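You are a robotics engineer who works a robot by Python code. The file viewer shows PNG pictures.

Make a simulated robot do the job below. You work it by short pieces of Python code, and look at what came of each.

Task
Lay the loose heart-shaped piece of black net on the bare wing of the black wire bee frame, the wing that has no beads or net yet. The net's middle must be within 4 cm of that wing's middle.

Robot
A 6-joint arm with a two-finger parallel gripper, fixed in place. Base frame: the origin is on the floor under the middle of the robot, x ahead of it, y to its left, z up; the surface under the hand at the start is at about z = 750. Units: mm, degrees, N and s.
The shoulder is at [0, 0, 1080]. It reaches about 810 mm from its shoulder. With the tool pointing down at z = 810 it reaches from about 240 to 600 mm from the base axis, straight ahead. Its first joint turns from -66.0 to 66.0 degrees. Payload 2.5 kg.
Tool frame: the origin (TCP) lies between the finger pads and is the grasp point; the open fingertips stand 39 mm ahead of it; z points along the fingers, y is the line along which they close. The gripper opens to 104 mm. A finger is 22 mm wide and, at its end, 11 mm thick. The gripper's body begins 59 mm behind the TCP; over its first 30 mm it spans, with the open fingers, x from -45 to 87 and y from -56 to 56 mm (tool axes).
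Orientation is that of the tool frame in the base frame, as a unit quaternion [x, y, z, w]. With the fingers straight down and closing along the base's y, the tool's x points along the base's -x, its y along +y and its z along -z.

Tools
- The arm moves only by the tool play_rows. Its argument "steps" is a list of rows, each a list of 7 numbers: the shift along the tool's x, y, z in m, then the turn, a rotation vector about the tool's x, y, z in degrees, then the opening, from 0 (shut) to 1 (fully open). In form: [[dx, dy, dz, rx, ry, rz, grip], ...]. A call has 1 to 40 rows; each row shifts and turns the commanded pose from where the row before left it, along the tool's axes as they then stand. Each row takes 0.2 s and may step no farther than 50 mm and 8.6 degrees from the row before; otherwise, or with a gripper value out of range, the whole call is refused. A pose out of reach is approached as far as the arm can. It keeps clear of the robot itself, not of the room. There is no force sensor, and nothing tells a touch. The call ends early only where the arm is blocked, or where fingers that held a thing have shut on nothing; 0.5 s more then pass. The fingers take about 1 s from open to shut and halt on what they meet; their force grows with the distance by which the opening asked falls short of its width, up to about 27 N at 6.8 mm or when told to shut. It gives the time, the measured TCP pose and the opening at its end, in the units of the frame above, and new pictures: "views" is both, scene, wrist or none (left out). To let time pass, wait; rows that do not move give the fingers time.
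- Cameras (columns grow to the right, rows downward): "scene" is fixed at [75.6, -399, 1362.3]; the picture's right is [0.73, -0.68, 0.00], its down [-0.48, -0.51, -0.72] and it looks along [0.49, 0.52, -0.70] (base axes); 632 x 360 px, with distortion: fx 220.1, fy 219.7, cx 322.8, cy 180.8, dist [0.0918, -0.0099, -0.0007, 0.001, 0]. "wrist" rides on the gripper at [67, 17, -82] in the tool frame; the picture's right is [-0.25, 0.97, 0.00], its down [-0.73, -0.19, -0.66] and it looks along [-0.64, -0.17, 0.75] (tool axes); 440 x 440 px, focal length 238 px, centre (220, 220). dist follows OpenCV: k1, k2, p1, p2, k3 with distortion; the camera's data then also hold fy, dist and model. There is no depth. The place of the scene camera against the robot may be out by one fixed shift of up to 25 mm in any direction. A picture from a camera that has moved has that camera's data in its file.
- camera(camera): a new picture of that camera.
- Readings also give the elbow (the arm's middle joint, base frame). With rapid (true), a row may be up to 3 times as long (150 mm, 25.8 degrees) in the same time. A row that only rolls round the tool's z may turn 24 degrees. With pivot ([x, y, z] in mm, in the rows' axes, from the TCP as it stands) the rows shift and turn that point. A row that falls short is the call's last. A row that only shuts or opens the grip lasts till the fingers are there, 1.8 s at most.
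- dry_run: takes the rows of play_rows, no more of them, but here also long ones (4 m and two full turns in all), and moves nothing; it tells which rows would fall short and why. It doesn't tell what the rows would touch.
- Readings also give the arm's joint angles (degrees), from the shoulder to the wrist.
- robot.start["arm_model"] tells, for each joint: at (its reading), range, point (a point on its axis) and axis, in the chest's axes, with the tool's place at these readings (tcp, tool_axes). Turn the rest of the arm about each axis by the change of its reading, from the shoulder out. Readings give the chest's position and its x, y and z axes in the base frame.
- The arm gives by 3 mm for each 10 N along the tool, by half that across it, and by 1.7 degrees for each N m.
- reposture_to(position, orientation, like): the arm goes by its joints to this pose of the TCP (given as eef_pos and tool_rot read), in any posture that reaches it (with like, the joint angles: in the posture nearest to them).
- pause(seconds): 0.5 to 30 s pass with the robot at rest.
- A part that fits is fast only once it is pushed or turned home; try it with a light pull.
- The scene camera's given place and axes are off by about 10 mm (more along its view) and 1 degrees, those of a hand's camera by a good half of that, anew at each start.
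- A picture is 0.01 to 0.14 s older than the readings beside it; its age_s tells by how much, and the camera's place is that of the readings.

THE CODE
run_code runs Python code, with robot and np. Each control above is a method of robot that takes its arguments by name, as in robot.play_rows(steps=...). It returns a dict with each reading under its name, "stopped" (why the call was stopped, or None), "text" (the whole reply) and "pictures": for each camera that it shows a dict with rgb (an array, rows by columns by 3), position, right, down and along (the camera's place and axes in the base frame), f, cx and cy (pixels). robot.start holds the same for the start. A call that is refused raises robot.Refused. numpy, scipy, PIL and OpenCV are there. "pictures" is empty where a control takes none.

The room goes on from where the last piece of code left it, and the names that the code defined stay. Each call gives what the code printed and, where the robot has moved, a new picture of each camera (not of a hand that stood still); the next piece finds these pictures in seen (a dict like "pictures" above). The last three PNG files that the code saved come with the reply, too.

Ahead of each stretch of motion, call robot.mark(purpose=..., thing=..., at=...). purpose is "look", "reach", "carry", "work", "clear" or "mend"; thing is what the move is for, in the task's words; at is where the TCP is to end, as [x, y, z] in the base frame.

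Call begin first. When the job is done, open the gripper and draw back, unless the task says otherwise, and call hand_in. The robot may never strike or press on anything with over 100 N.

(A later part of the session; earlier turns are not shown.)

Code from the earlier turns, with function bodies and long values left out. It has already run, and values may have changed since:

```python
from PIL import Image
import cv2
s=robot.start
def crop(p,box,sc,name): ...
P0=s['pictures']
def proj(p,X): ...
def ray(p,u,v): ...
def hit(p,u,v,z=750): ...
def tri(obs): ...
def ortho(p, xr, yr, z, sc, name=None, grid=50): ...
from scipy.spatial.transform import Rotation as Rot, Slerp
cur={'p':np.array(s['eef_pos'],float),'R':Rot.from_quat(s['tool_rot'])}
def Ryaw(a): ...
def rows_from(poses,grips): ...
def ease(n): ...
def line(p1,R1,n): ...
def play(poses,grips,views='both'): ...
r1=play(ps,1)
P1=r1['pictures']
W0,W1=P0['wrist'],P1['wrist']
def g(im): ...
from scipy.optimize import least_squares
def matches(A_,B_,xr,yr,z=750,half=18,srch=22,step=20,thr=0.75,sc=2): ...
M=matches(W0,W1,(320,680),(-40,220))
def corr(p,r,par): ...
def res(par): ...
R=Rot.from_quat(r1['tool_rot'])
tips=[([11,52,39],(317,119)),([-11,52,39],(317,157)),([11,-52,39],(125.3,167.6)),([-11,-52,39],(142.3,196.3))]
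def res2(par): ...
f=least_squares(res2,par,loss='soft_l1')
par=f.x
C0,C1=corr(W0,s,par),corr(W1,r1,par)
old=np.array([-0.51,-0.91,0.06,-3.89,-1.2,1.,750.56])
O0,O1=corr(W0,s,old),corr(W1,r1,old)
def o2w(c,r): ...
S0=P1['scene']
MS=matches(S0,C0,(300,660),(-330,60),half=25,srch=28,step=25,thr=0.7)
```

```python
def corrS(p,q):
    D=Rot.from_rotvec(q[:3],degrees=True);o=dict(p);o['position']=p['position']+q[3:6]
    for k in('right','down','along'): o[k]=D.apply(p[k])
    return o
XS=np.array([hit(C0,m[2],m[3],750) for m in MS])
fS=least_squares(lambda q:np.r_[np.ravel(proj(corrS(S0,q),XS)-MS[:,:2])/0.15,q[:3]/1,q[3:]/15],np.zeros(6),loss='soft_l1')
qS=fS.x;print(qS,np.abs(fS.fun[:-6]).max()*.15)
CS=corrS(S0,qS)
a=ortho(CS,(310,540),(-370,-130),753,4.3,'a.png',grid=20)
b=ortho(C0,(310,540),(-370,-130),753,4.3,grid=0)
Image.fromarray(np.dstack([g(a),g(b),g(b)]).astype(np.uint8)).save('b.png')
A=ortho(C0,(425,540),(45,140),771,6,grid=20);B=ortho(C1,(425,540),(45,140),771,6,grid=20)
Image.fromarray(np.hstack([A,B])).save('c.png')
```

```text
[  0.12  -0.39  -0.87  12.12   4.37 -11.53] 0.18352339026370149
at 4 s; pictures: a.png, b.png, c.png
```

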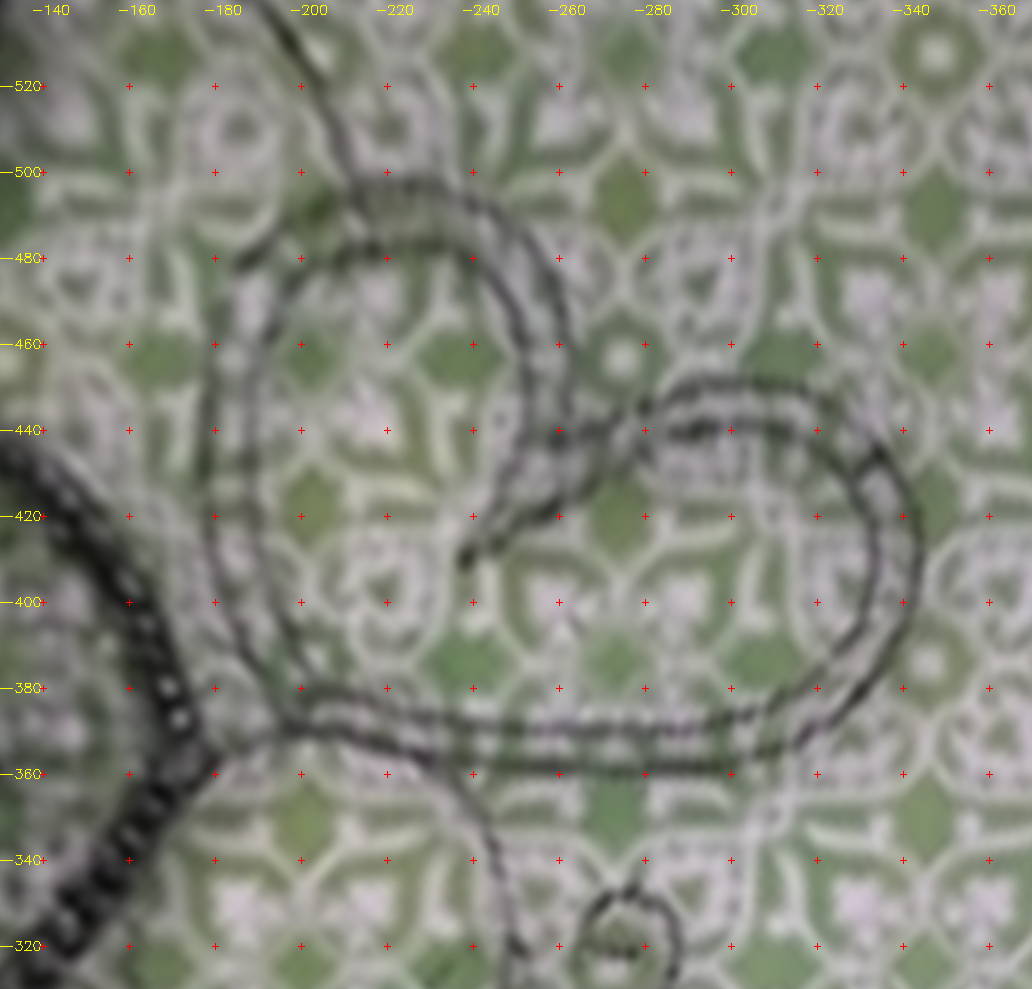

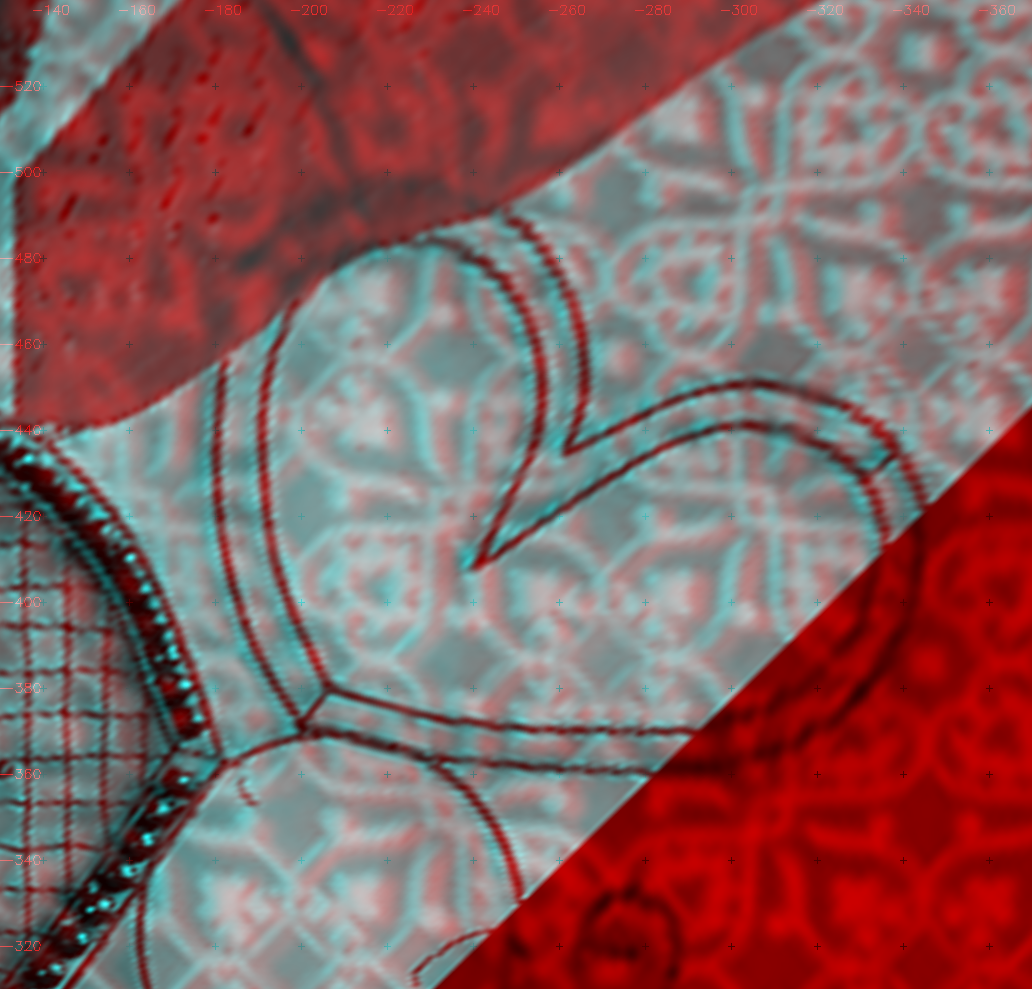

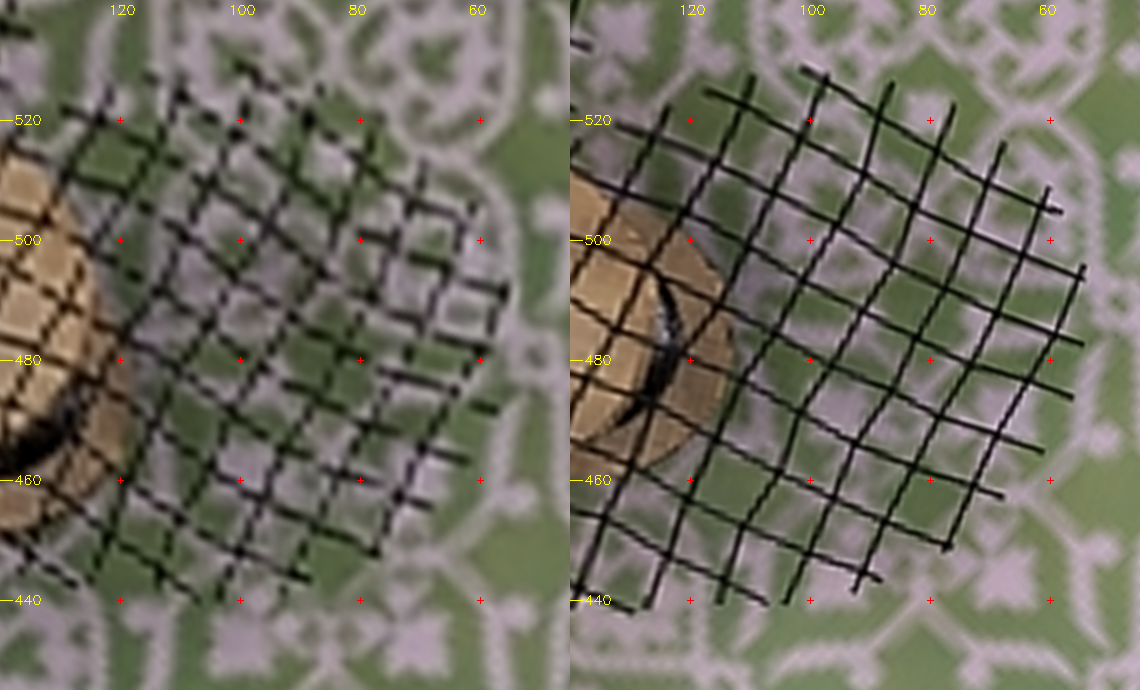

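```python
tgt=[483,100,795]
robot.mark(purpose='reach',thing='heart-shaped piece of black net',at=tgt)
r2=play(line(tgt,Ryaw(90),8),1)
P2=r2['pictures']
crop(P2['wrist'],(0,0,440,440),2.4,'a.png')
crop(P2['scene'],(270,135,350,205),10,'b.png')
```

```text
t: 5.7
eef_pos: [485.0, 100.1, 794.1]
tool_rot: [0.708, -0.706, -0.001, 0.003]
opening: 103.9
joint angles: [-11.6, 64.0, 0.0, 78.5, -11.4, 44.0, -89.9]
elbow: [299.6, 62.1, 1199.4]
joints allow a turn about the tool's z of: [260.0, -80.0]
chest position: [0.8, 0.9, 1079.7]
chest axes: [[1.0, 0.0, 0.0], [0.0, 1.0, 0.0], [0.0, 0.0, 1.0]]
at 6 s; pictures: scene, wrist, a.png, b.png
```

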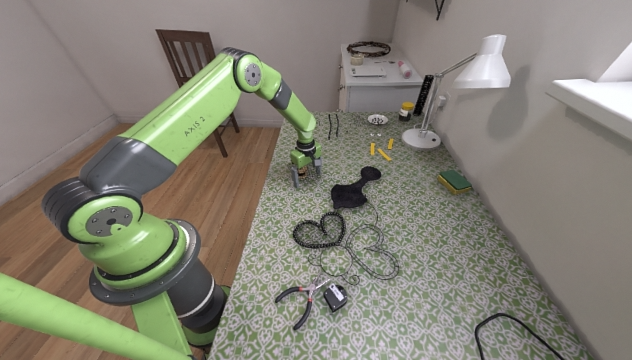

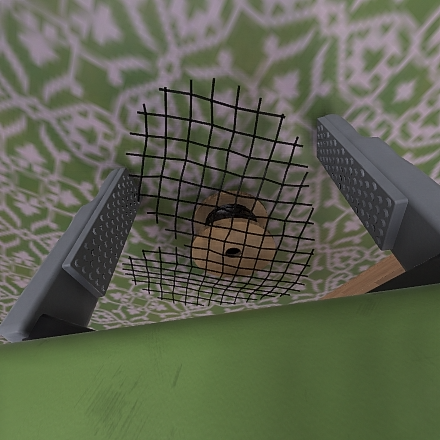

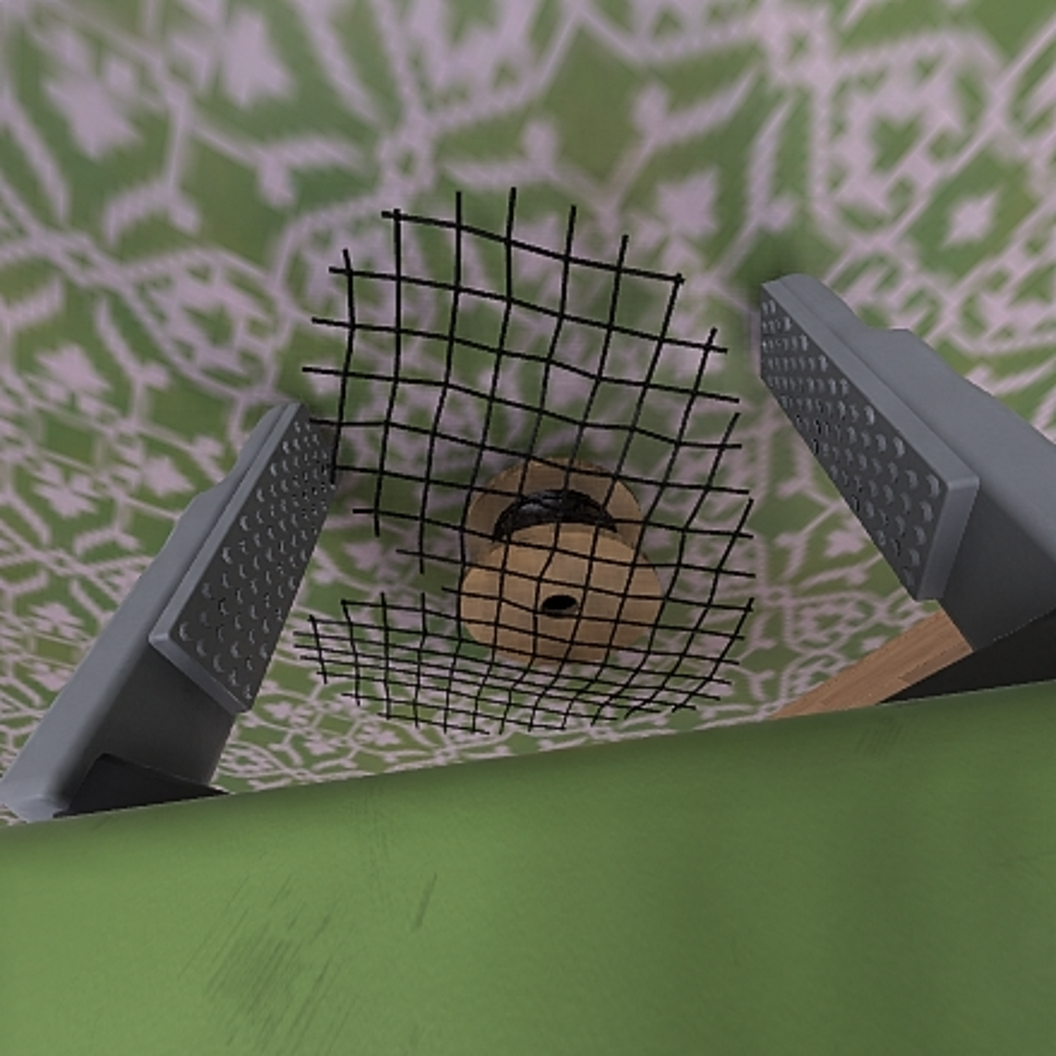

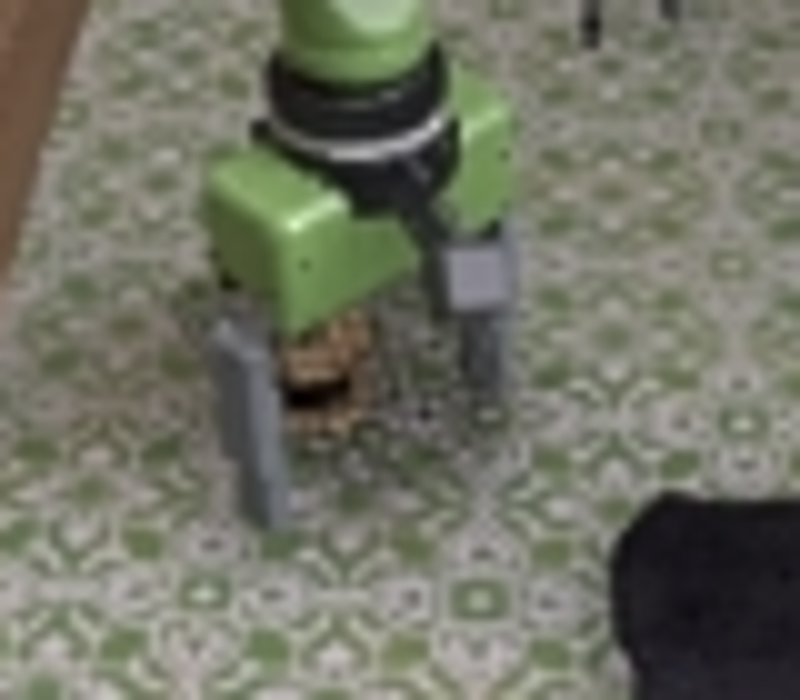

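```python
robot.mark(purpose='reach',thing='heart-shaped piece of black net',at=tgt)
r3=play([(cur['p'],cur['R'])],[0.70])
P3=r3['pictures']
crop(P3['wrist'],(0,0,440,440),2.4,'a.png')
```

```text
t: 6.7
eef_pos: [485.0, 100.2, 794.1]
tool_rot: [0.708, -0.706, -0.001, 0.003]
opening: 87.2
joint angles: [-11.7, 64.0, 0.0, 78.5, -11.4, 44.0, -89.9]
elbow: [299.6, 62.1, 1199.4]
joints allow a turn about the tool's z of: [260.0, -80.0]
chest position: [0.8, 0.9, 1079.7]
chest axes: [[1.0, 0.0, 0.0], [0.0, 1.0, 0.0], [0.0, 0.0, 1.0]]
at 7 s; pictures: scene, wrist, a.png
```

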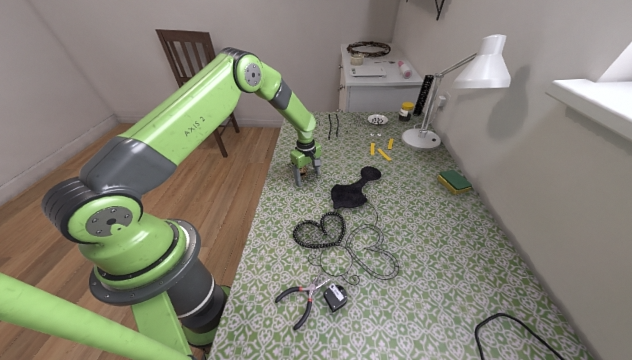

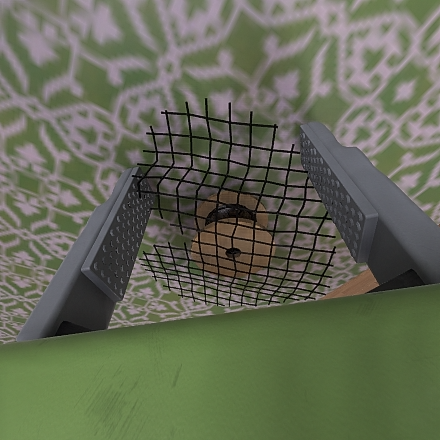

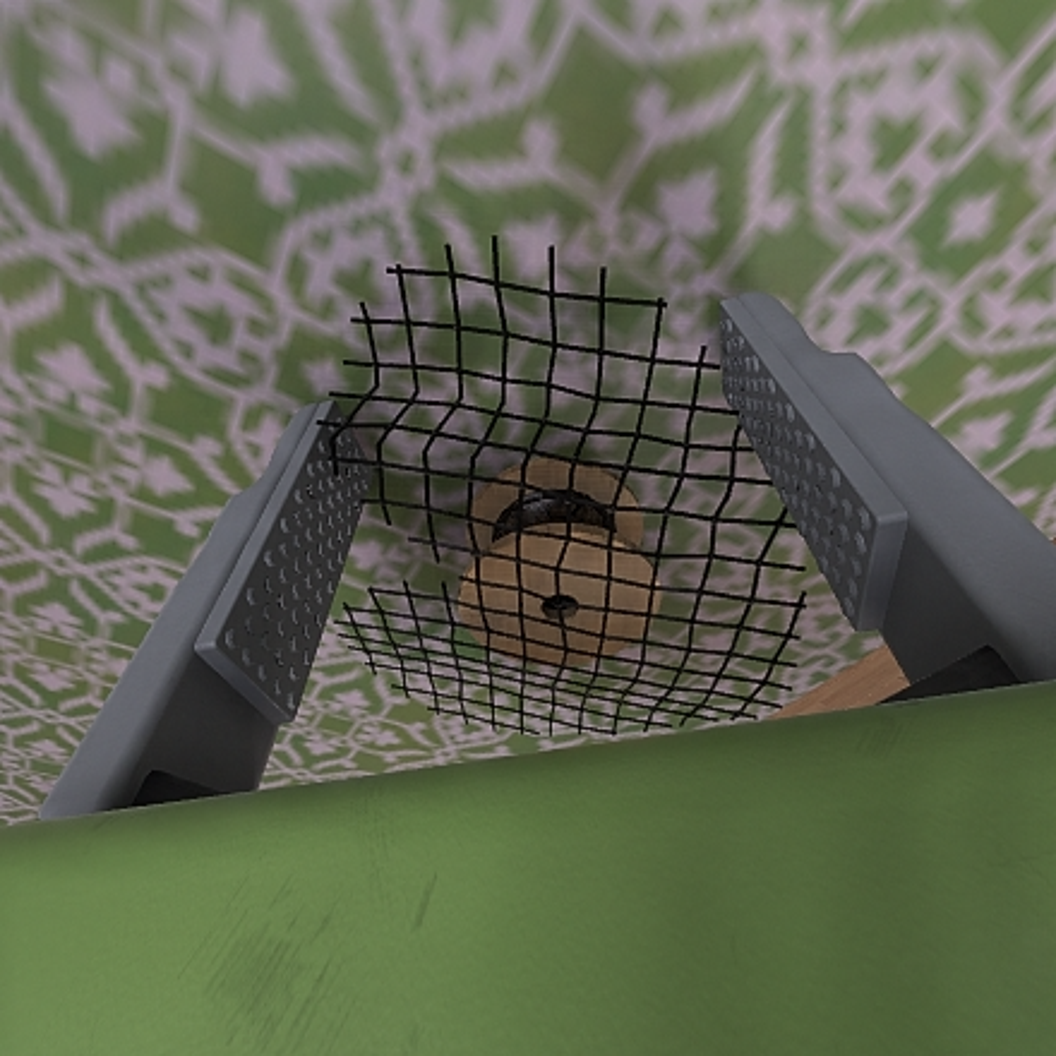

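```python
tgt=[483,98,860]
robot.mark(purpose='carry',thing='heart-shaped piece of black net',at=tgt)
r4=play(line(tgt,Ryaw(90),7),0.70)
P4=r4['pictures']
crop(P4['wrist'],(0,0,440,440),2.4,'a.png')
crop(P4['scene'],(270,125,350,205),10,'b.png')
```

```text
t: 8.5
eef_pos: [483.5, 96.1, 860.4]
tool_rot: [0.708, -0.706, -0.001, 0.003]
opening: 87.2
joint angles: [-11.4, 55.4, 0.0, 80.9, -13.5, 51.4, -92.3]
elbow: [282.0, 57.0, 1246.2]
joints allow a turn about the tool's z of: [260.0, -80.0]
chest position: [0.8, 0.9, 1079.7]
chest axes: [[1.0, 0.0, 0.0], [0.0, 1.0, 0.0], [0.0, 0.0, 1.0]]
at 9 s; pictures: scene, wrist, a.png, b.png
```

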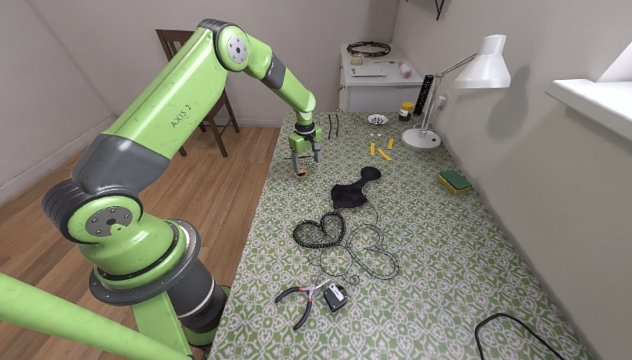

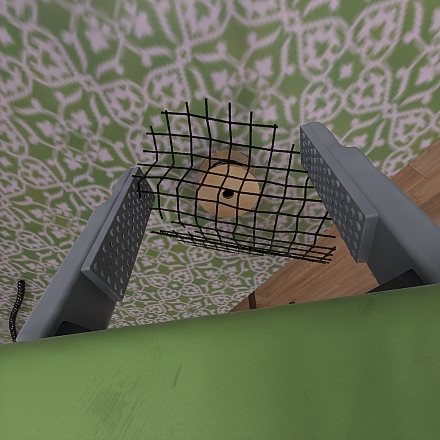

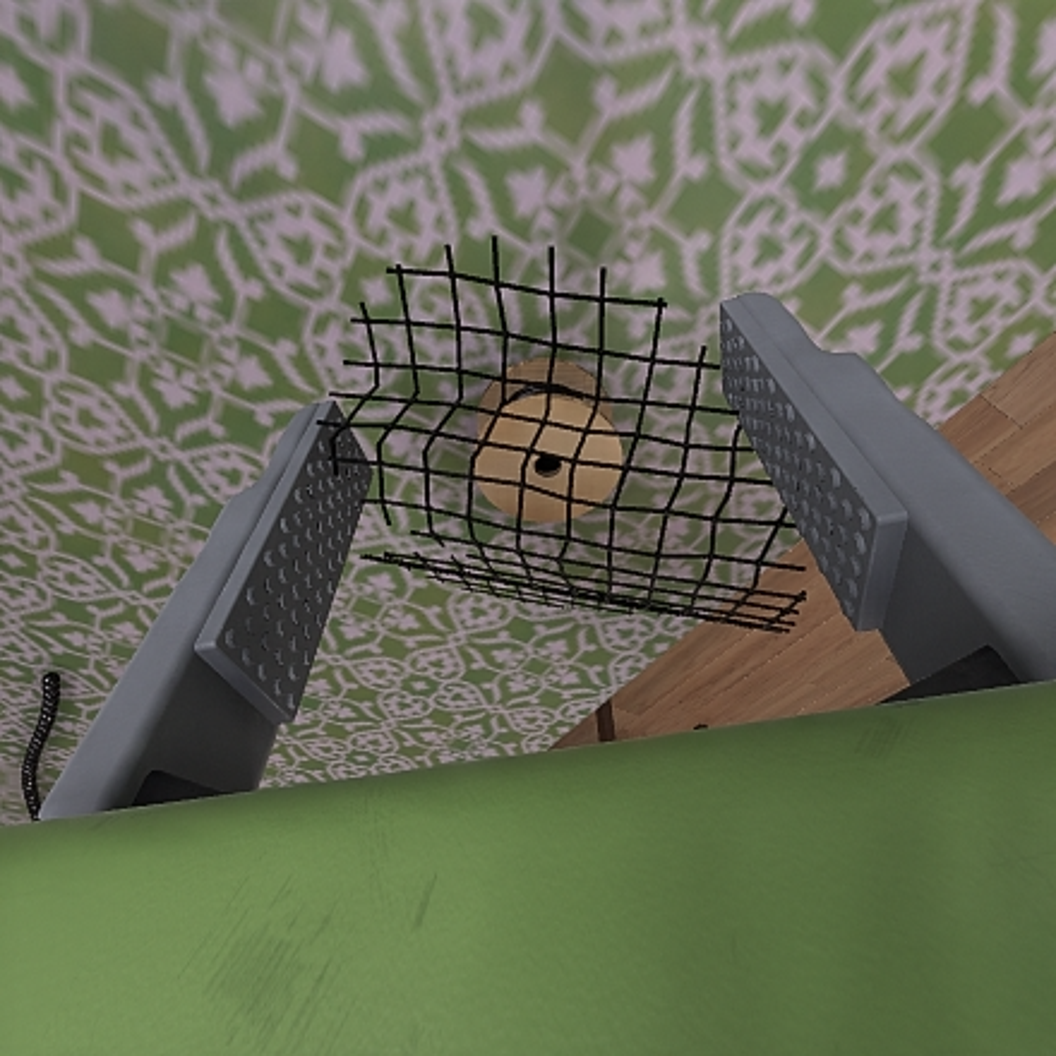

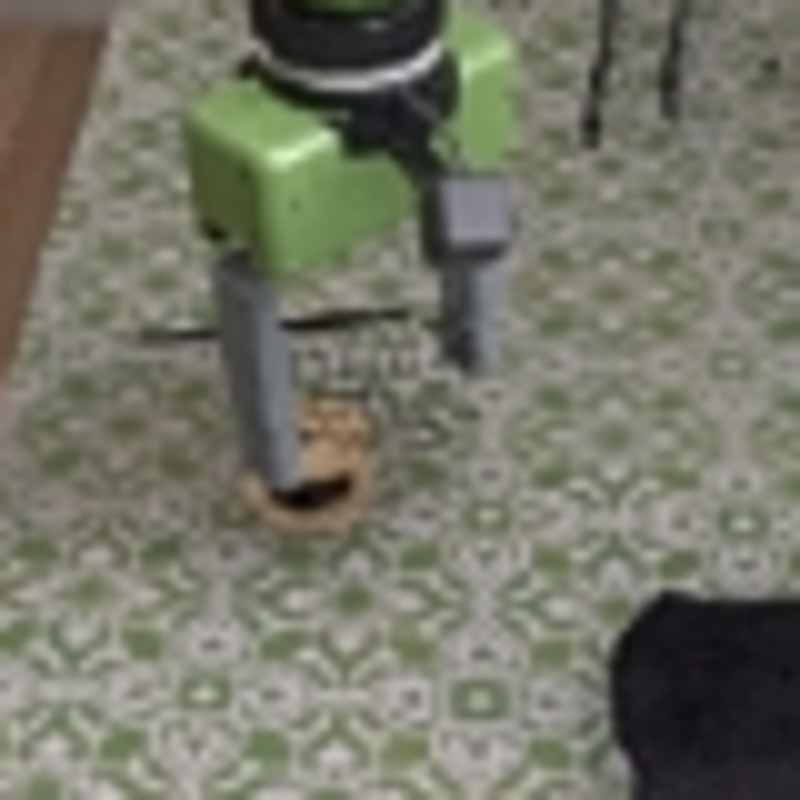

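```python
C2,C3,C4=corr(P2['wrist'],r2,par),corr(P3['wrist'],r3,par),corr(P4['wrist'],r4,par)
a=ortho(C2,(400,570),(40,230),778,5.5,'a.png',grid=20)
b=ortho(C3,(400,570),(40,230),778,5.5,'b.png',grid=20)
print('spool hole',tri([(C1,519/2.4-.3,465/2.4-.3),(C2,559/2.4-.3,604/2.4-.3)]), hit(C4,547/2.4-.3,464/2.4-.3,777))
for a_,b_ in [((579,232),(679,279)),((408,194),(397,214)),((368,359),(335,467)),((373,464),(345,602)),((642,459),(750,607)),((637,380),(750,501)),((622,555),(718,699)),((352,481),(312,618)),((355,541),(323,675))]:
    print(tri([(C1,a_[0]/2.4-.3,a_[1]/2.4-.3),(C2,b_[0]/2.4-.3,b_[1]/2.4-.3)]))
CS4=corrS(P4['scene'],qS)
print('hang ends',tri([(C4,362/2.4,556/2.4),(CS4,270+41.0-.45,125+31.3-.45)]),tri([(C4,790/2.4,630/2.4),(CS4,270+13.8-.45,125+33.5-.45)]))
```

```text
spool hole (array([487.55, 150.83, 775.69]), [array([-0.2,  0. ]), array([ 0.3, -0.1])]) [487.78 148.41 777.  ]
(array([448.53,  79.12, 764.66]), [array([-0. ,  0.1]), array([ 0.1, -0.2])])
(array([495.72,  56.28, 762.47]), [array([-0., -0.]), array([0.1, 0.1])])
(array([525.58,  96.95, 772.99]), [array([-0., -0.]), array([0.1, 0. ])])
(array([541.29, 135.36, 775.65]), [array([-0.3, -0.1]), array([0.4, 0.1])])
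(array([441.6 , 153.58, 785.18]), [array([ 0.3, -0.2]), array([-0.4,  0.3])])
(array([438.89, 126.69, 776.85]), [array([-0.1,  0.1]), array([ 0.3, -0.2])])
(array([452.71, 201.47, 782.03]), [array([ 3., -2.]), array([-4.3,  2.7])])
(array([554.41, 141.89, 773.09]), [array([-0.8, -0.2]), array([1.2, 0.3])])
(array([573.73, 179.74, 763.27]), [array([-0.6, -0.1]), array([0.9, 0.1])])
hang ends (array([556.88, 160.05, 795.6 ]), [array([2.2, 2. ]), array([0.6, 0.2])]) (array([429.76, 167.31, 848.78]), [array([0.1, 0.9]), array([0. , 0.1])])
at 9 s; pictures: a.png, b.png
```

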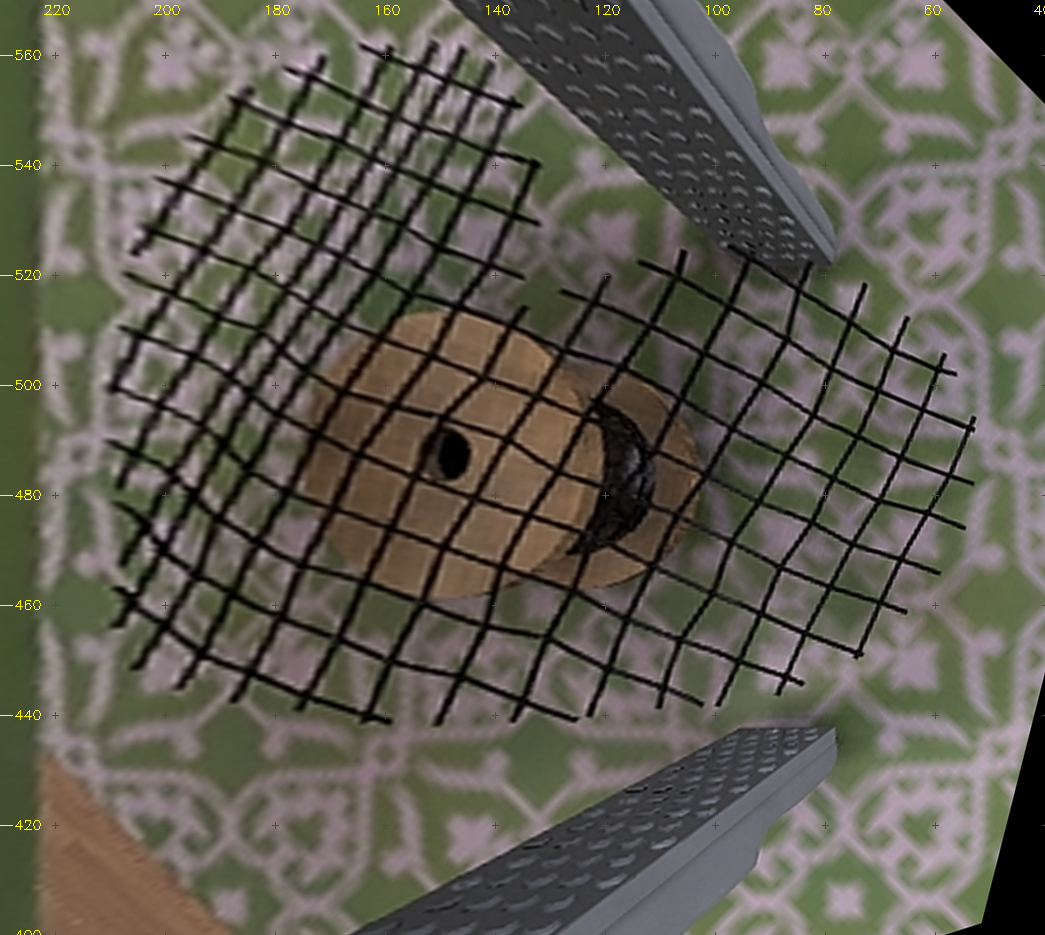

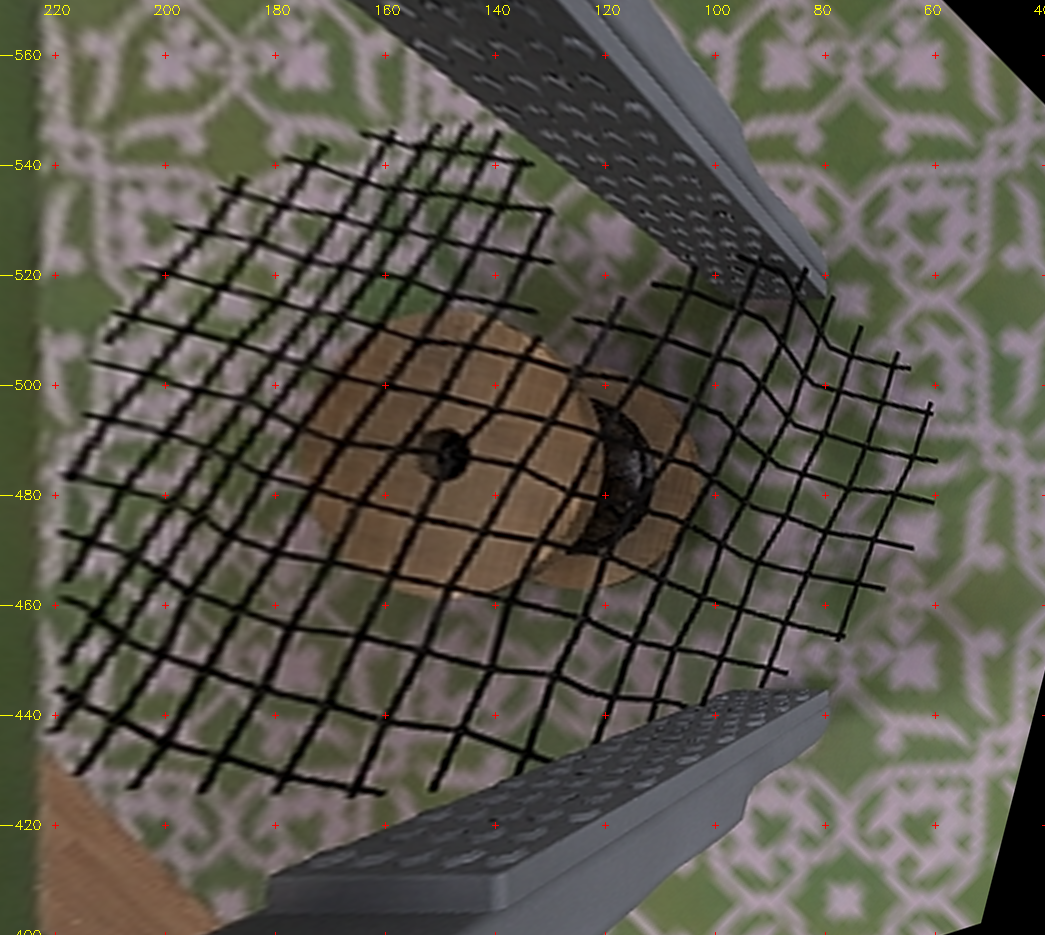

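```python
net=np.array([(439,127),(441,103),(448,78),(464,61),(482,53),(496,54),(508,59),(521,76),(526,97),(521,121),(515,135),(530,135),(541,135),(554,142),(568,158),(576,181),(568,198),(555,210),(540,216),(520,217),(500,213),(480,209),(461,203),(452,193),(445,175),(441.6,153.6)],float)
wing=np.array([(370,-199),(362,-232),(361,-270),(362,-302),(372,-325),(390,-340),(412,-346),(435,-337),(448,-318),(451,-300),(446,-280),(436,-261),(460,-265),(480,-258),(494,-240),(498,-222),(492,-200),(478,-187),(455,-181),(425,-179),(395,-185)],float)
def cen(P):
    m=cv2.moments(P.astype(np.float32));return np.array([m['m10'],m['m01']])/m['m00'],m['m00']
print(cen(net),cen(wing))
def R2(a): a=np.radians(a);return np.array([[np.cos(a),-np.sin(a)],[np.sin(a),np.cos(a)]])
rel=(net-[485,100])@R2(7).T
def e(q):
    P=rel@R2(q[2]).T+q[:2]
    return [cv2.pointPolygonTest(wing.astype(np.float32),(float(x),float(y)),True) for x,y in P]
ff=least_squares(e,[405,-298,-5],diff_step=[1e-3,1e-3,5e-2]);q=ff.x;print(q,np.round(ff.fun,1),cen(rel@R2(q[2]).T+q[:2]))
def bez(ctrl,R1,n):
    from scipy.special import comb
    C=np.array([cur['p'],*ctrl],float);k=len(C)-1
    t=np.linspace(0,1,400)[:,None];B=sum(comb(k,i)*t**i*(1-t)**(k-i)*C[i] for i in range(k+1))
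    L=np.r_[0,np.cumsum(np.linalg.norm(np.diff(B,axis=0),axis=1))];L/=L[-1]
    sl=Slerp([0,1],Rot.concatenate([cur['R'],R1]))
    return [(np.array([np.interp(e_,L,B[:,j]) for j in range(3)]),sl(min(e_,1))) for e_ in ease(n)]
pre=[q[0]+10,q[1]+12,848]
ps=bez([[478,60,915],[q[0]+20,q[1]+50,905],pre],Ryaw(90+q[2]),20)
print(np.array([p for p,_ in ps]))
print(robot.dry_run(steps=rows_from(ps,[.7]*20))['text'])
```

```text
(array([497.9 , 143.84]), 14928.399871826172) (array([ 419.84, -253.07]), 15946.0)
[ 406.68 -297.29   -6.85] [-0.4  0.9  0.2  0.1 -0.5  0.4  0.8  2.5  3.2  1.2  0.   1.4  1.8  4.2  4.1 -1.1  1.1  0.5 -1.5  0.1  4.4  4.5  2.   4.6  2.1  1.5] (array([ 419.46, -253.41]), 14928.39920659014)
[[ 482.76   96.2   862.32]
 [ 481.87   90.04  868.  ]
 [ 480.14   78.71  874.74]
 [ 477.6    62.52  881.09]
 [ 474.34   42.23  886.48]
 [ 470.5    18.62  890.73]
 [ 466.18   -7.58  893.8 ]
 [ 461.5   -35.7   895.68]
 [ 456.56  -65.07  896.4 ]
 [ 451.48  -95.04  895.95]
 [ 446.35 -124.96  894.38]
 [ 441.29 -154.2   891.71]
 [ 436.39 -182.09  887.95]
 [ 431.78 -207.98  883.16]
 [ 427.55 -231.2   877.38]
 [ 423.83 -251.03  870.73]
 [ 420.76 -266.73  863.46]
 [ 418.48 -277.64  856.19]
 [ 417.12 -283.55  850.34]
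 [ 416.68 -285.29  848.  ]]
every row is in reach
at 9 s; pictures: scene, wrist
```

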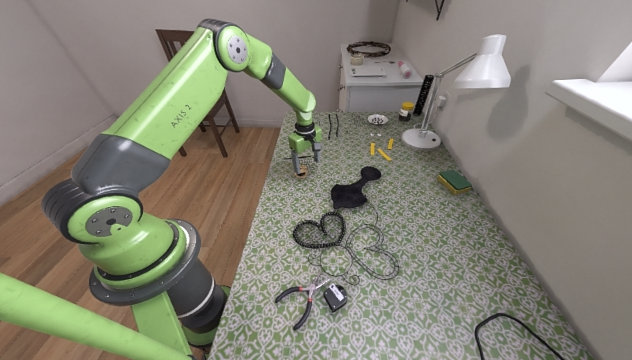

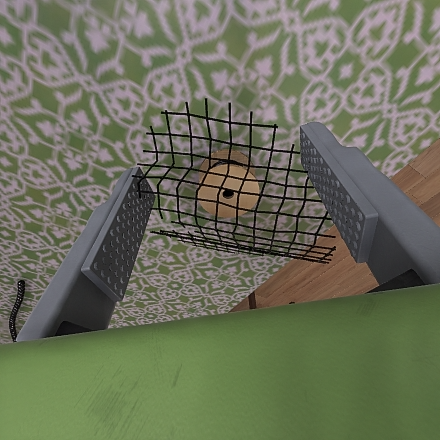

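```python
robot.mark(purpose='carry',thing='heart-shaped piece of black net',at=[float(v) for v in pre])
r5=play(ps,0.70)
P5=r5['pictures'];C5=corr(P5['wrist'],r5,par)
crop(P5['wrist'],(0,0,440,440),2.4,'a.png')
crop(P5['scene'],(300,170,440,310),7,'b.png')
a=ortho(C5,(310,540),(-370,-130),753,4.3,'c.png',grid=20)
```

```text
t: 12.9
eef_pos: [415.8, -285.5, 848.5]
tool_rot: [-0.664, 0.748, 0.002, -0.001]
opening: 87.2
joint angles: [34.5, 58.5, 0.0, 76.8, -13.9, 52.3, -131.5]
elbow: [243.7, -164.7, 1228.5]
joints allow a turn about the tool's z of: [300.0, -40.0]
chest position: [0.8, 0.9, 1079.7]
chest axes: [[1.0, 0.0, 0.0], [0.0, 1.0, 0.0], [0.0, 0.0, 1.0]]
at 13 s; pictures: scene, wrist, a.png, b.png, c.png
```

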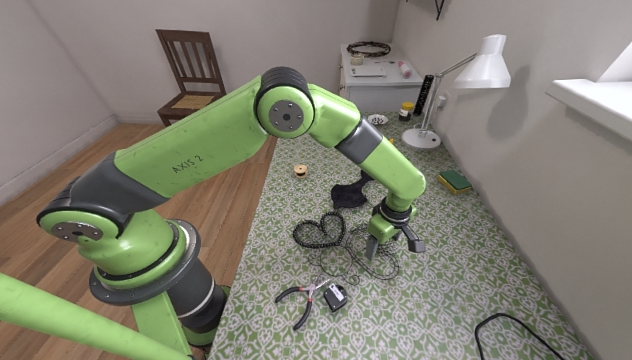

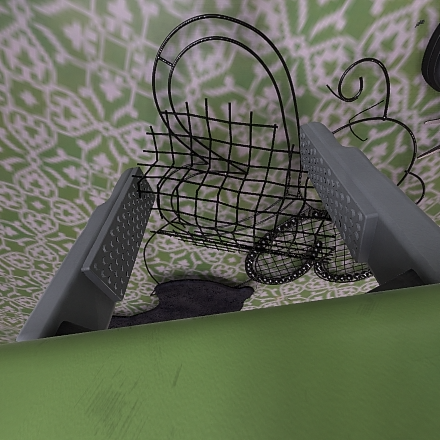

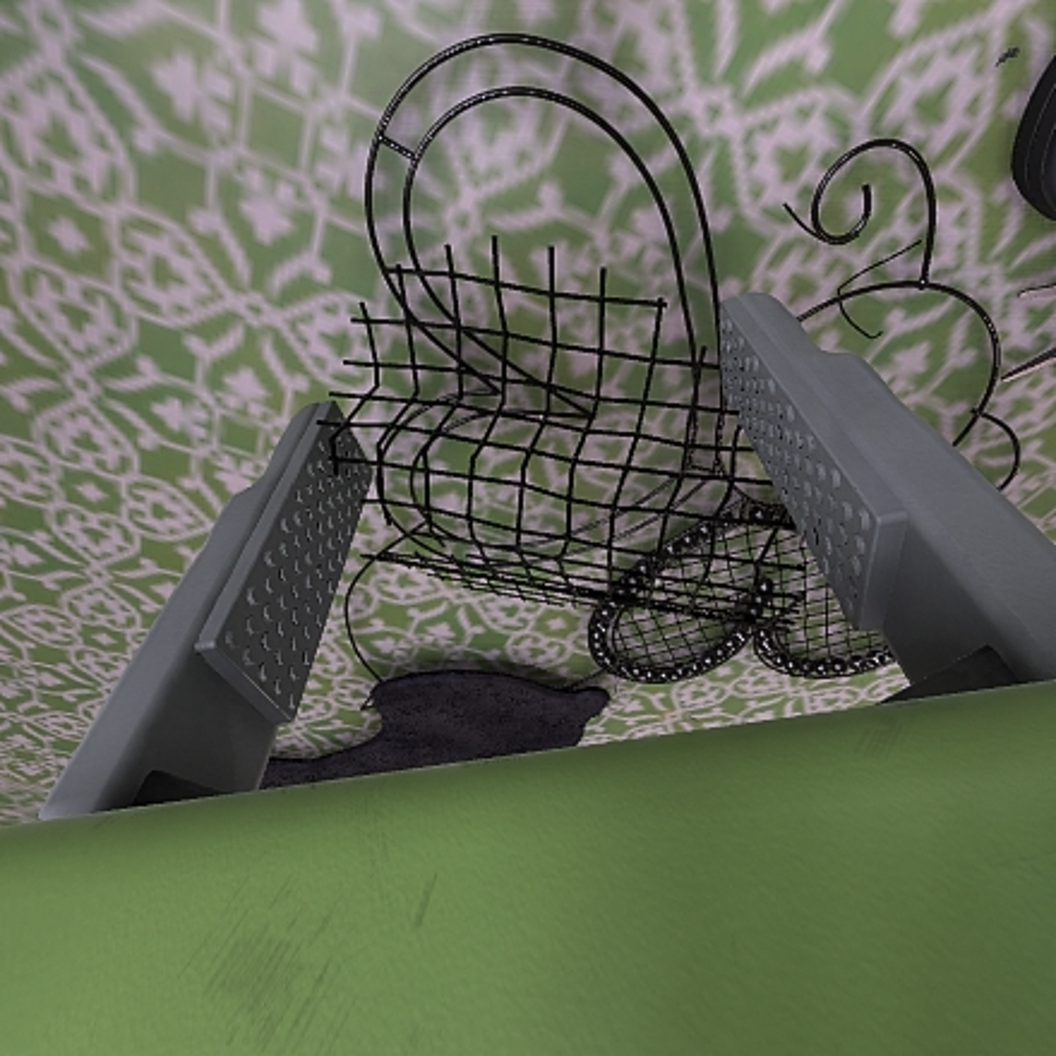

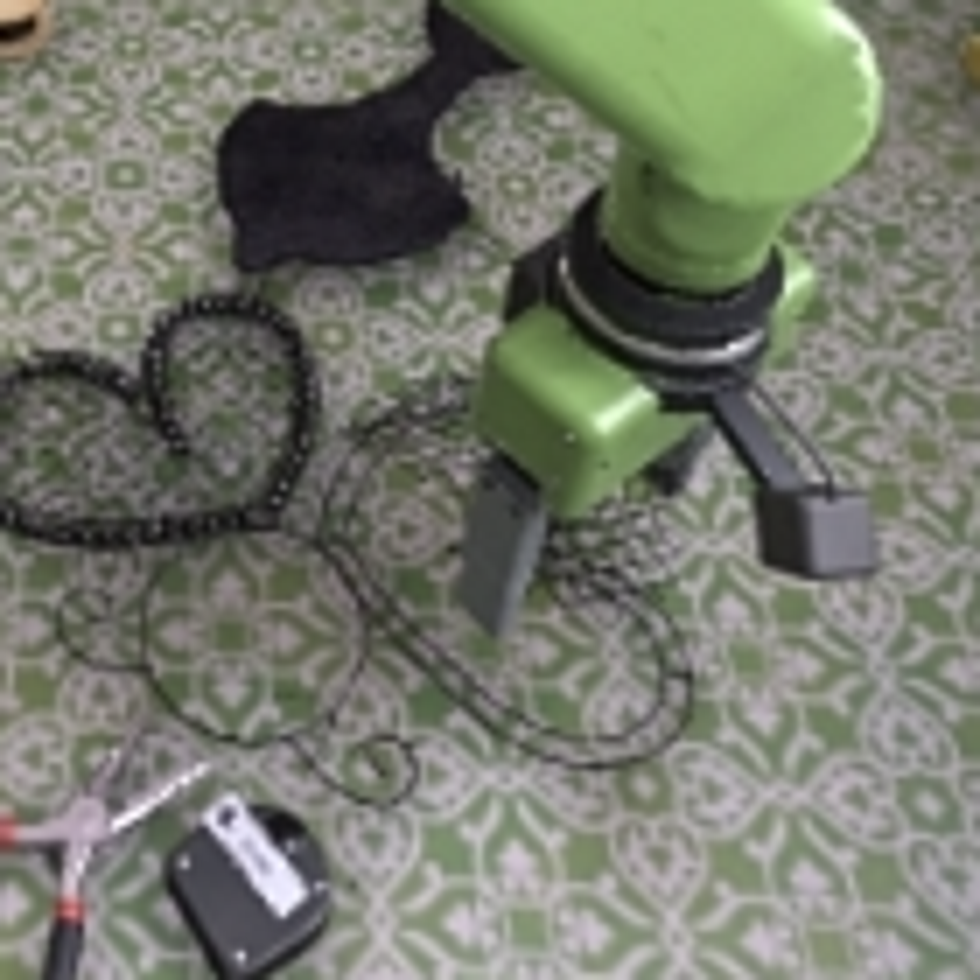

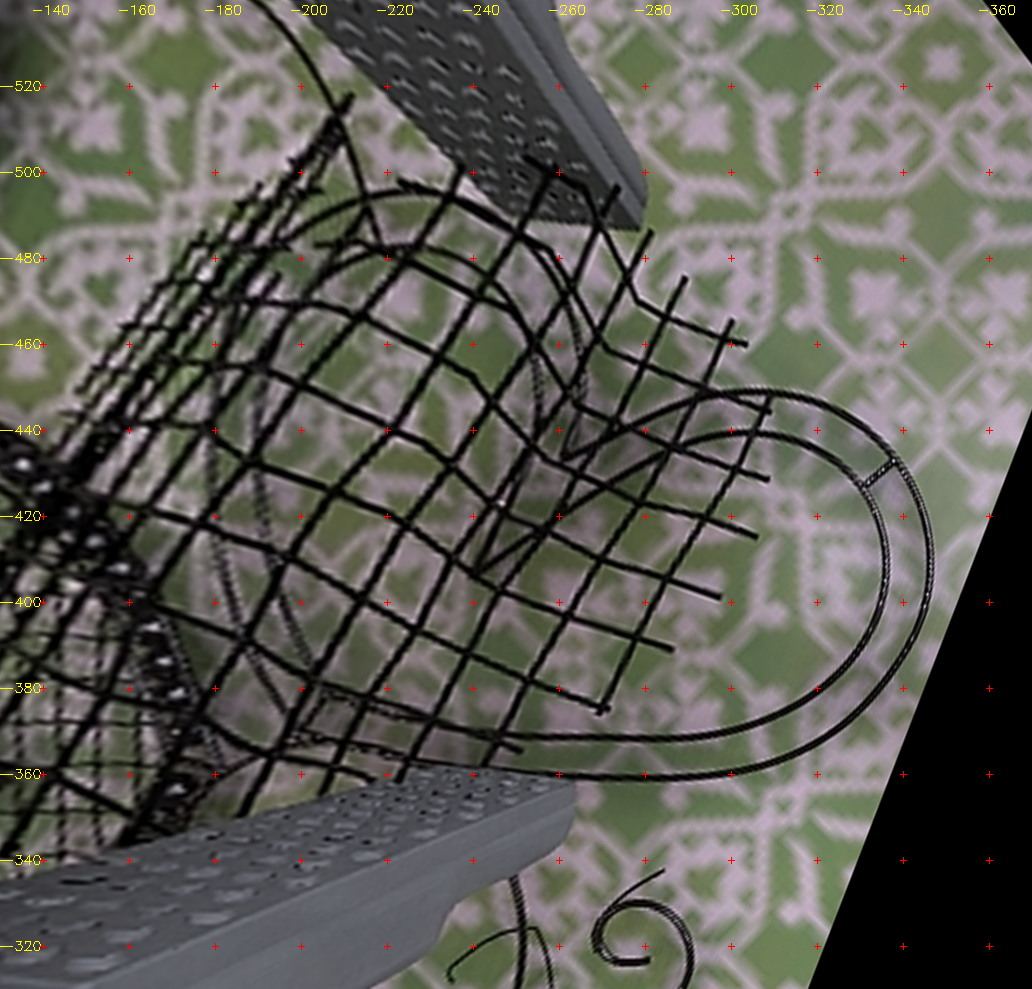

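```python
tgt=[405.5,-297.0,797.5]
ps=bez([[416,-286,815],tgt],cur['R'],10)
robot.mark(purpose='carry',thing='heart-shaped piece of black net',at=tgt)
r6=play(ps,0.70)
P6=r6['pictures'];C6=corr(P6['wrist'],r6,par)
crop(P6['wrist'],(0,0,440,440),2.4,'a.png')
crop(P6['scene'],(300,170,440,310),7,'b.png')
```

```text
t: 15.2
eef_pos: [406.0, -297.0, 796.3]
tool_rot: [-0.664, 0.748, 0.002, 0.0]
opening: 87.2
joint angles: [36.2, 64.8, 0.0, 75.5, -12.2, 46.4, -131.5]
elbow: [250.5, -181.0, 1195.6]
joints allow a turn about the tool's z of: [300.0, -40.0]
chest position: [0.8, 0.9, 1079.7]
chest axes: [[1.0, 0.0, 0.0], [0.0, 1.0, 0.0], [0.0, 0.0, 1.0]]
at 15 s; pictures: scene, wrist, a.png, b.png
```

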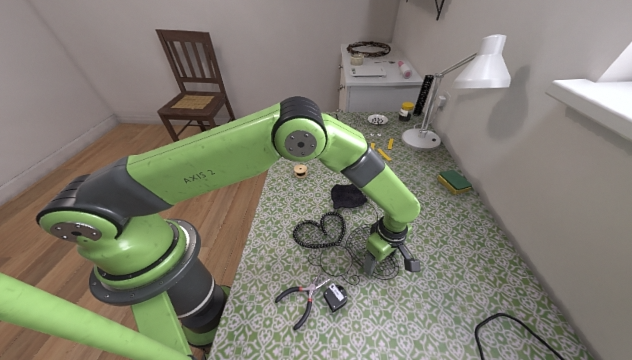

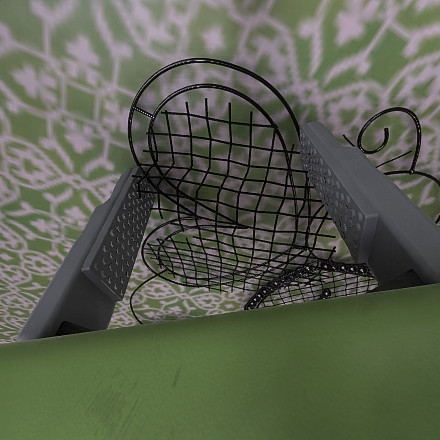

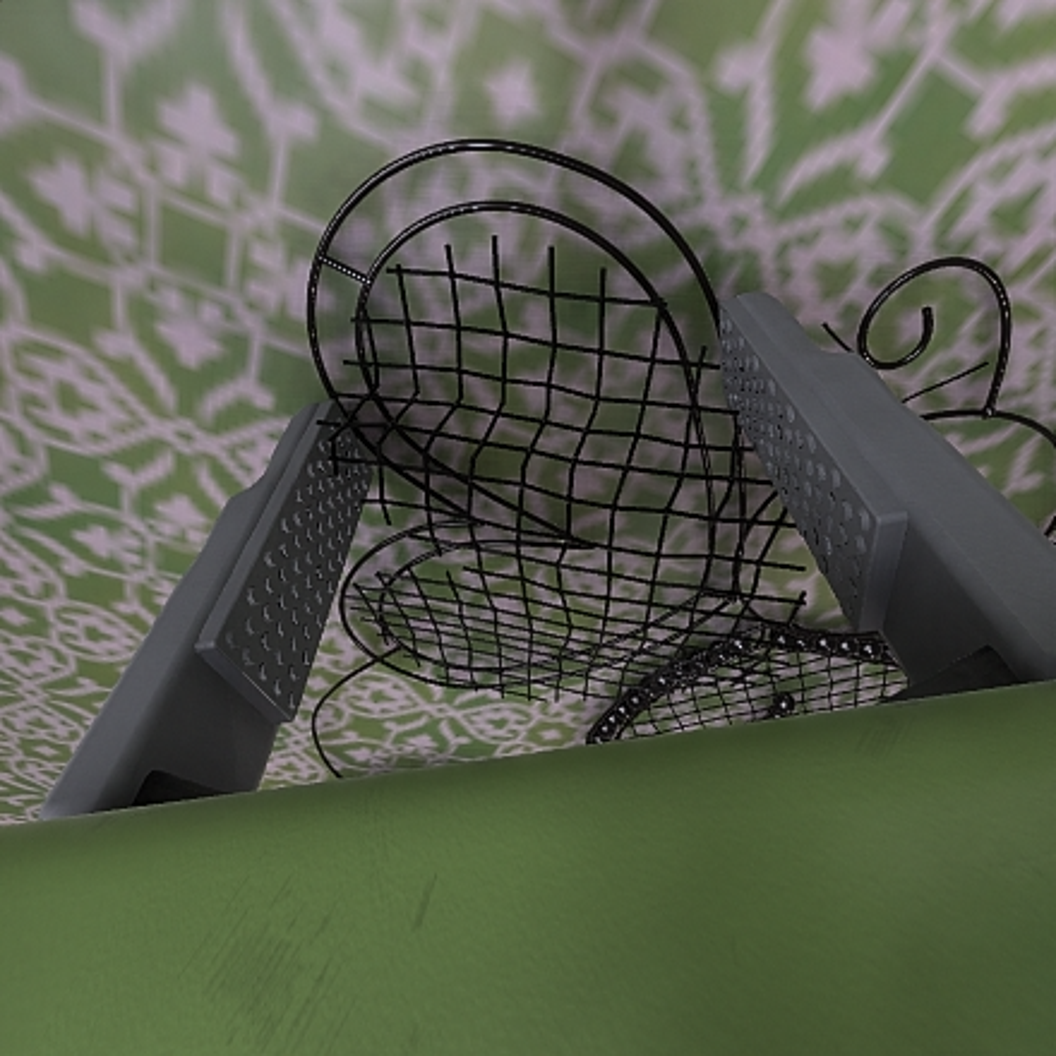

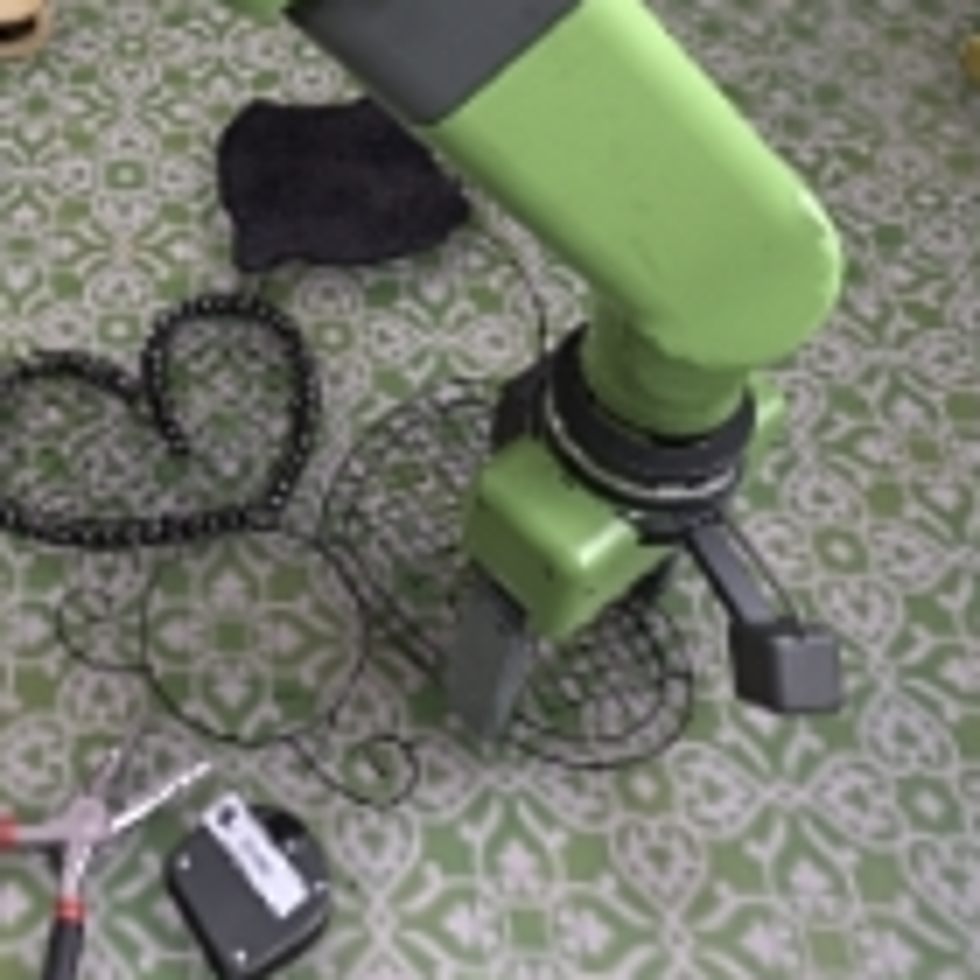

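```python
robot.mark(purpose='clear',thing='heart-shaped piece of black net',at=tgt)
r7=play([(cur['p'],cur['R'])],[1.0])
P7=r7['pictures'];C7=corr(P7['wrist'],r7,par)
crop(P7['wrist'],(0,0,440,440),2.4,'a.png')
```

```text
t: 16.2
eef_pos: [405.9, -297.1, 796.3]
tool_rot: [-0.664, 0.748, 0.002, 0.0]
opening: 104.0
joint angles: [36.2, 64.8, 0.0, 75.5, -12.2, 46.4, -131.5]
elbow: [250.5, -181.0, 1195.6]
joints allow a turn about the tool's z of: [300.0, -40.0]
chest position: [0.8, 0.9, 1079.7]
chest axes: [[1.0, 0.0, 0.0], [0.0, 1.0, 0.0], [0.0, 0.0, 1.0]]
at 16 s; pictures: scene, wrist, a.png
```

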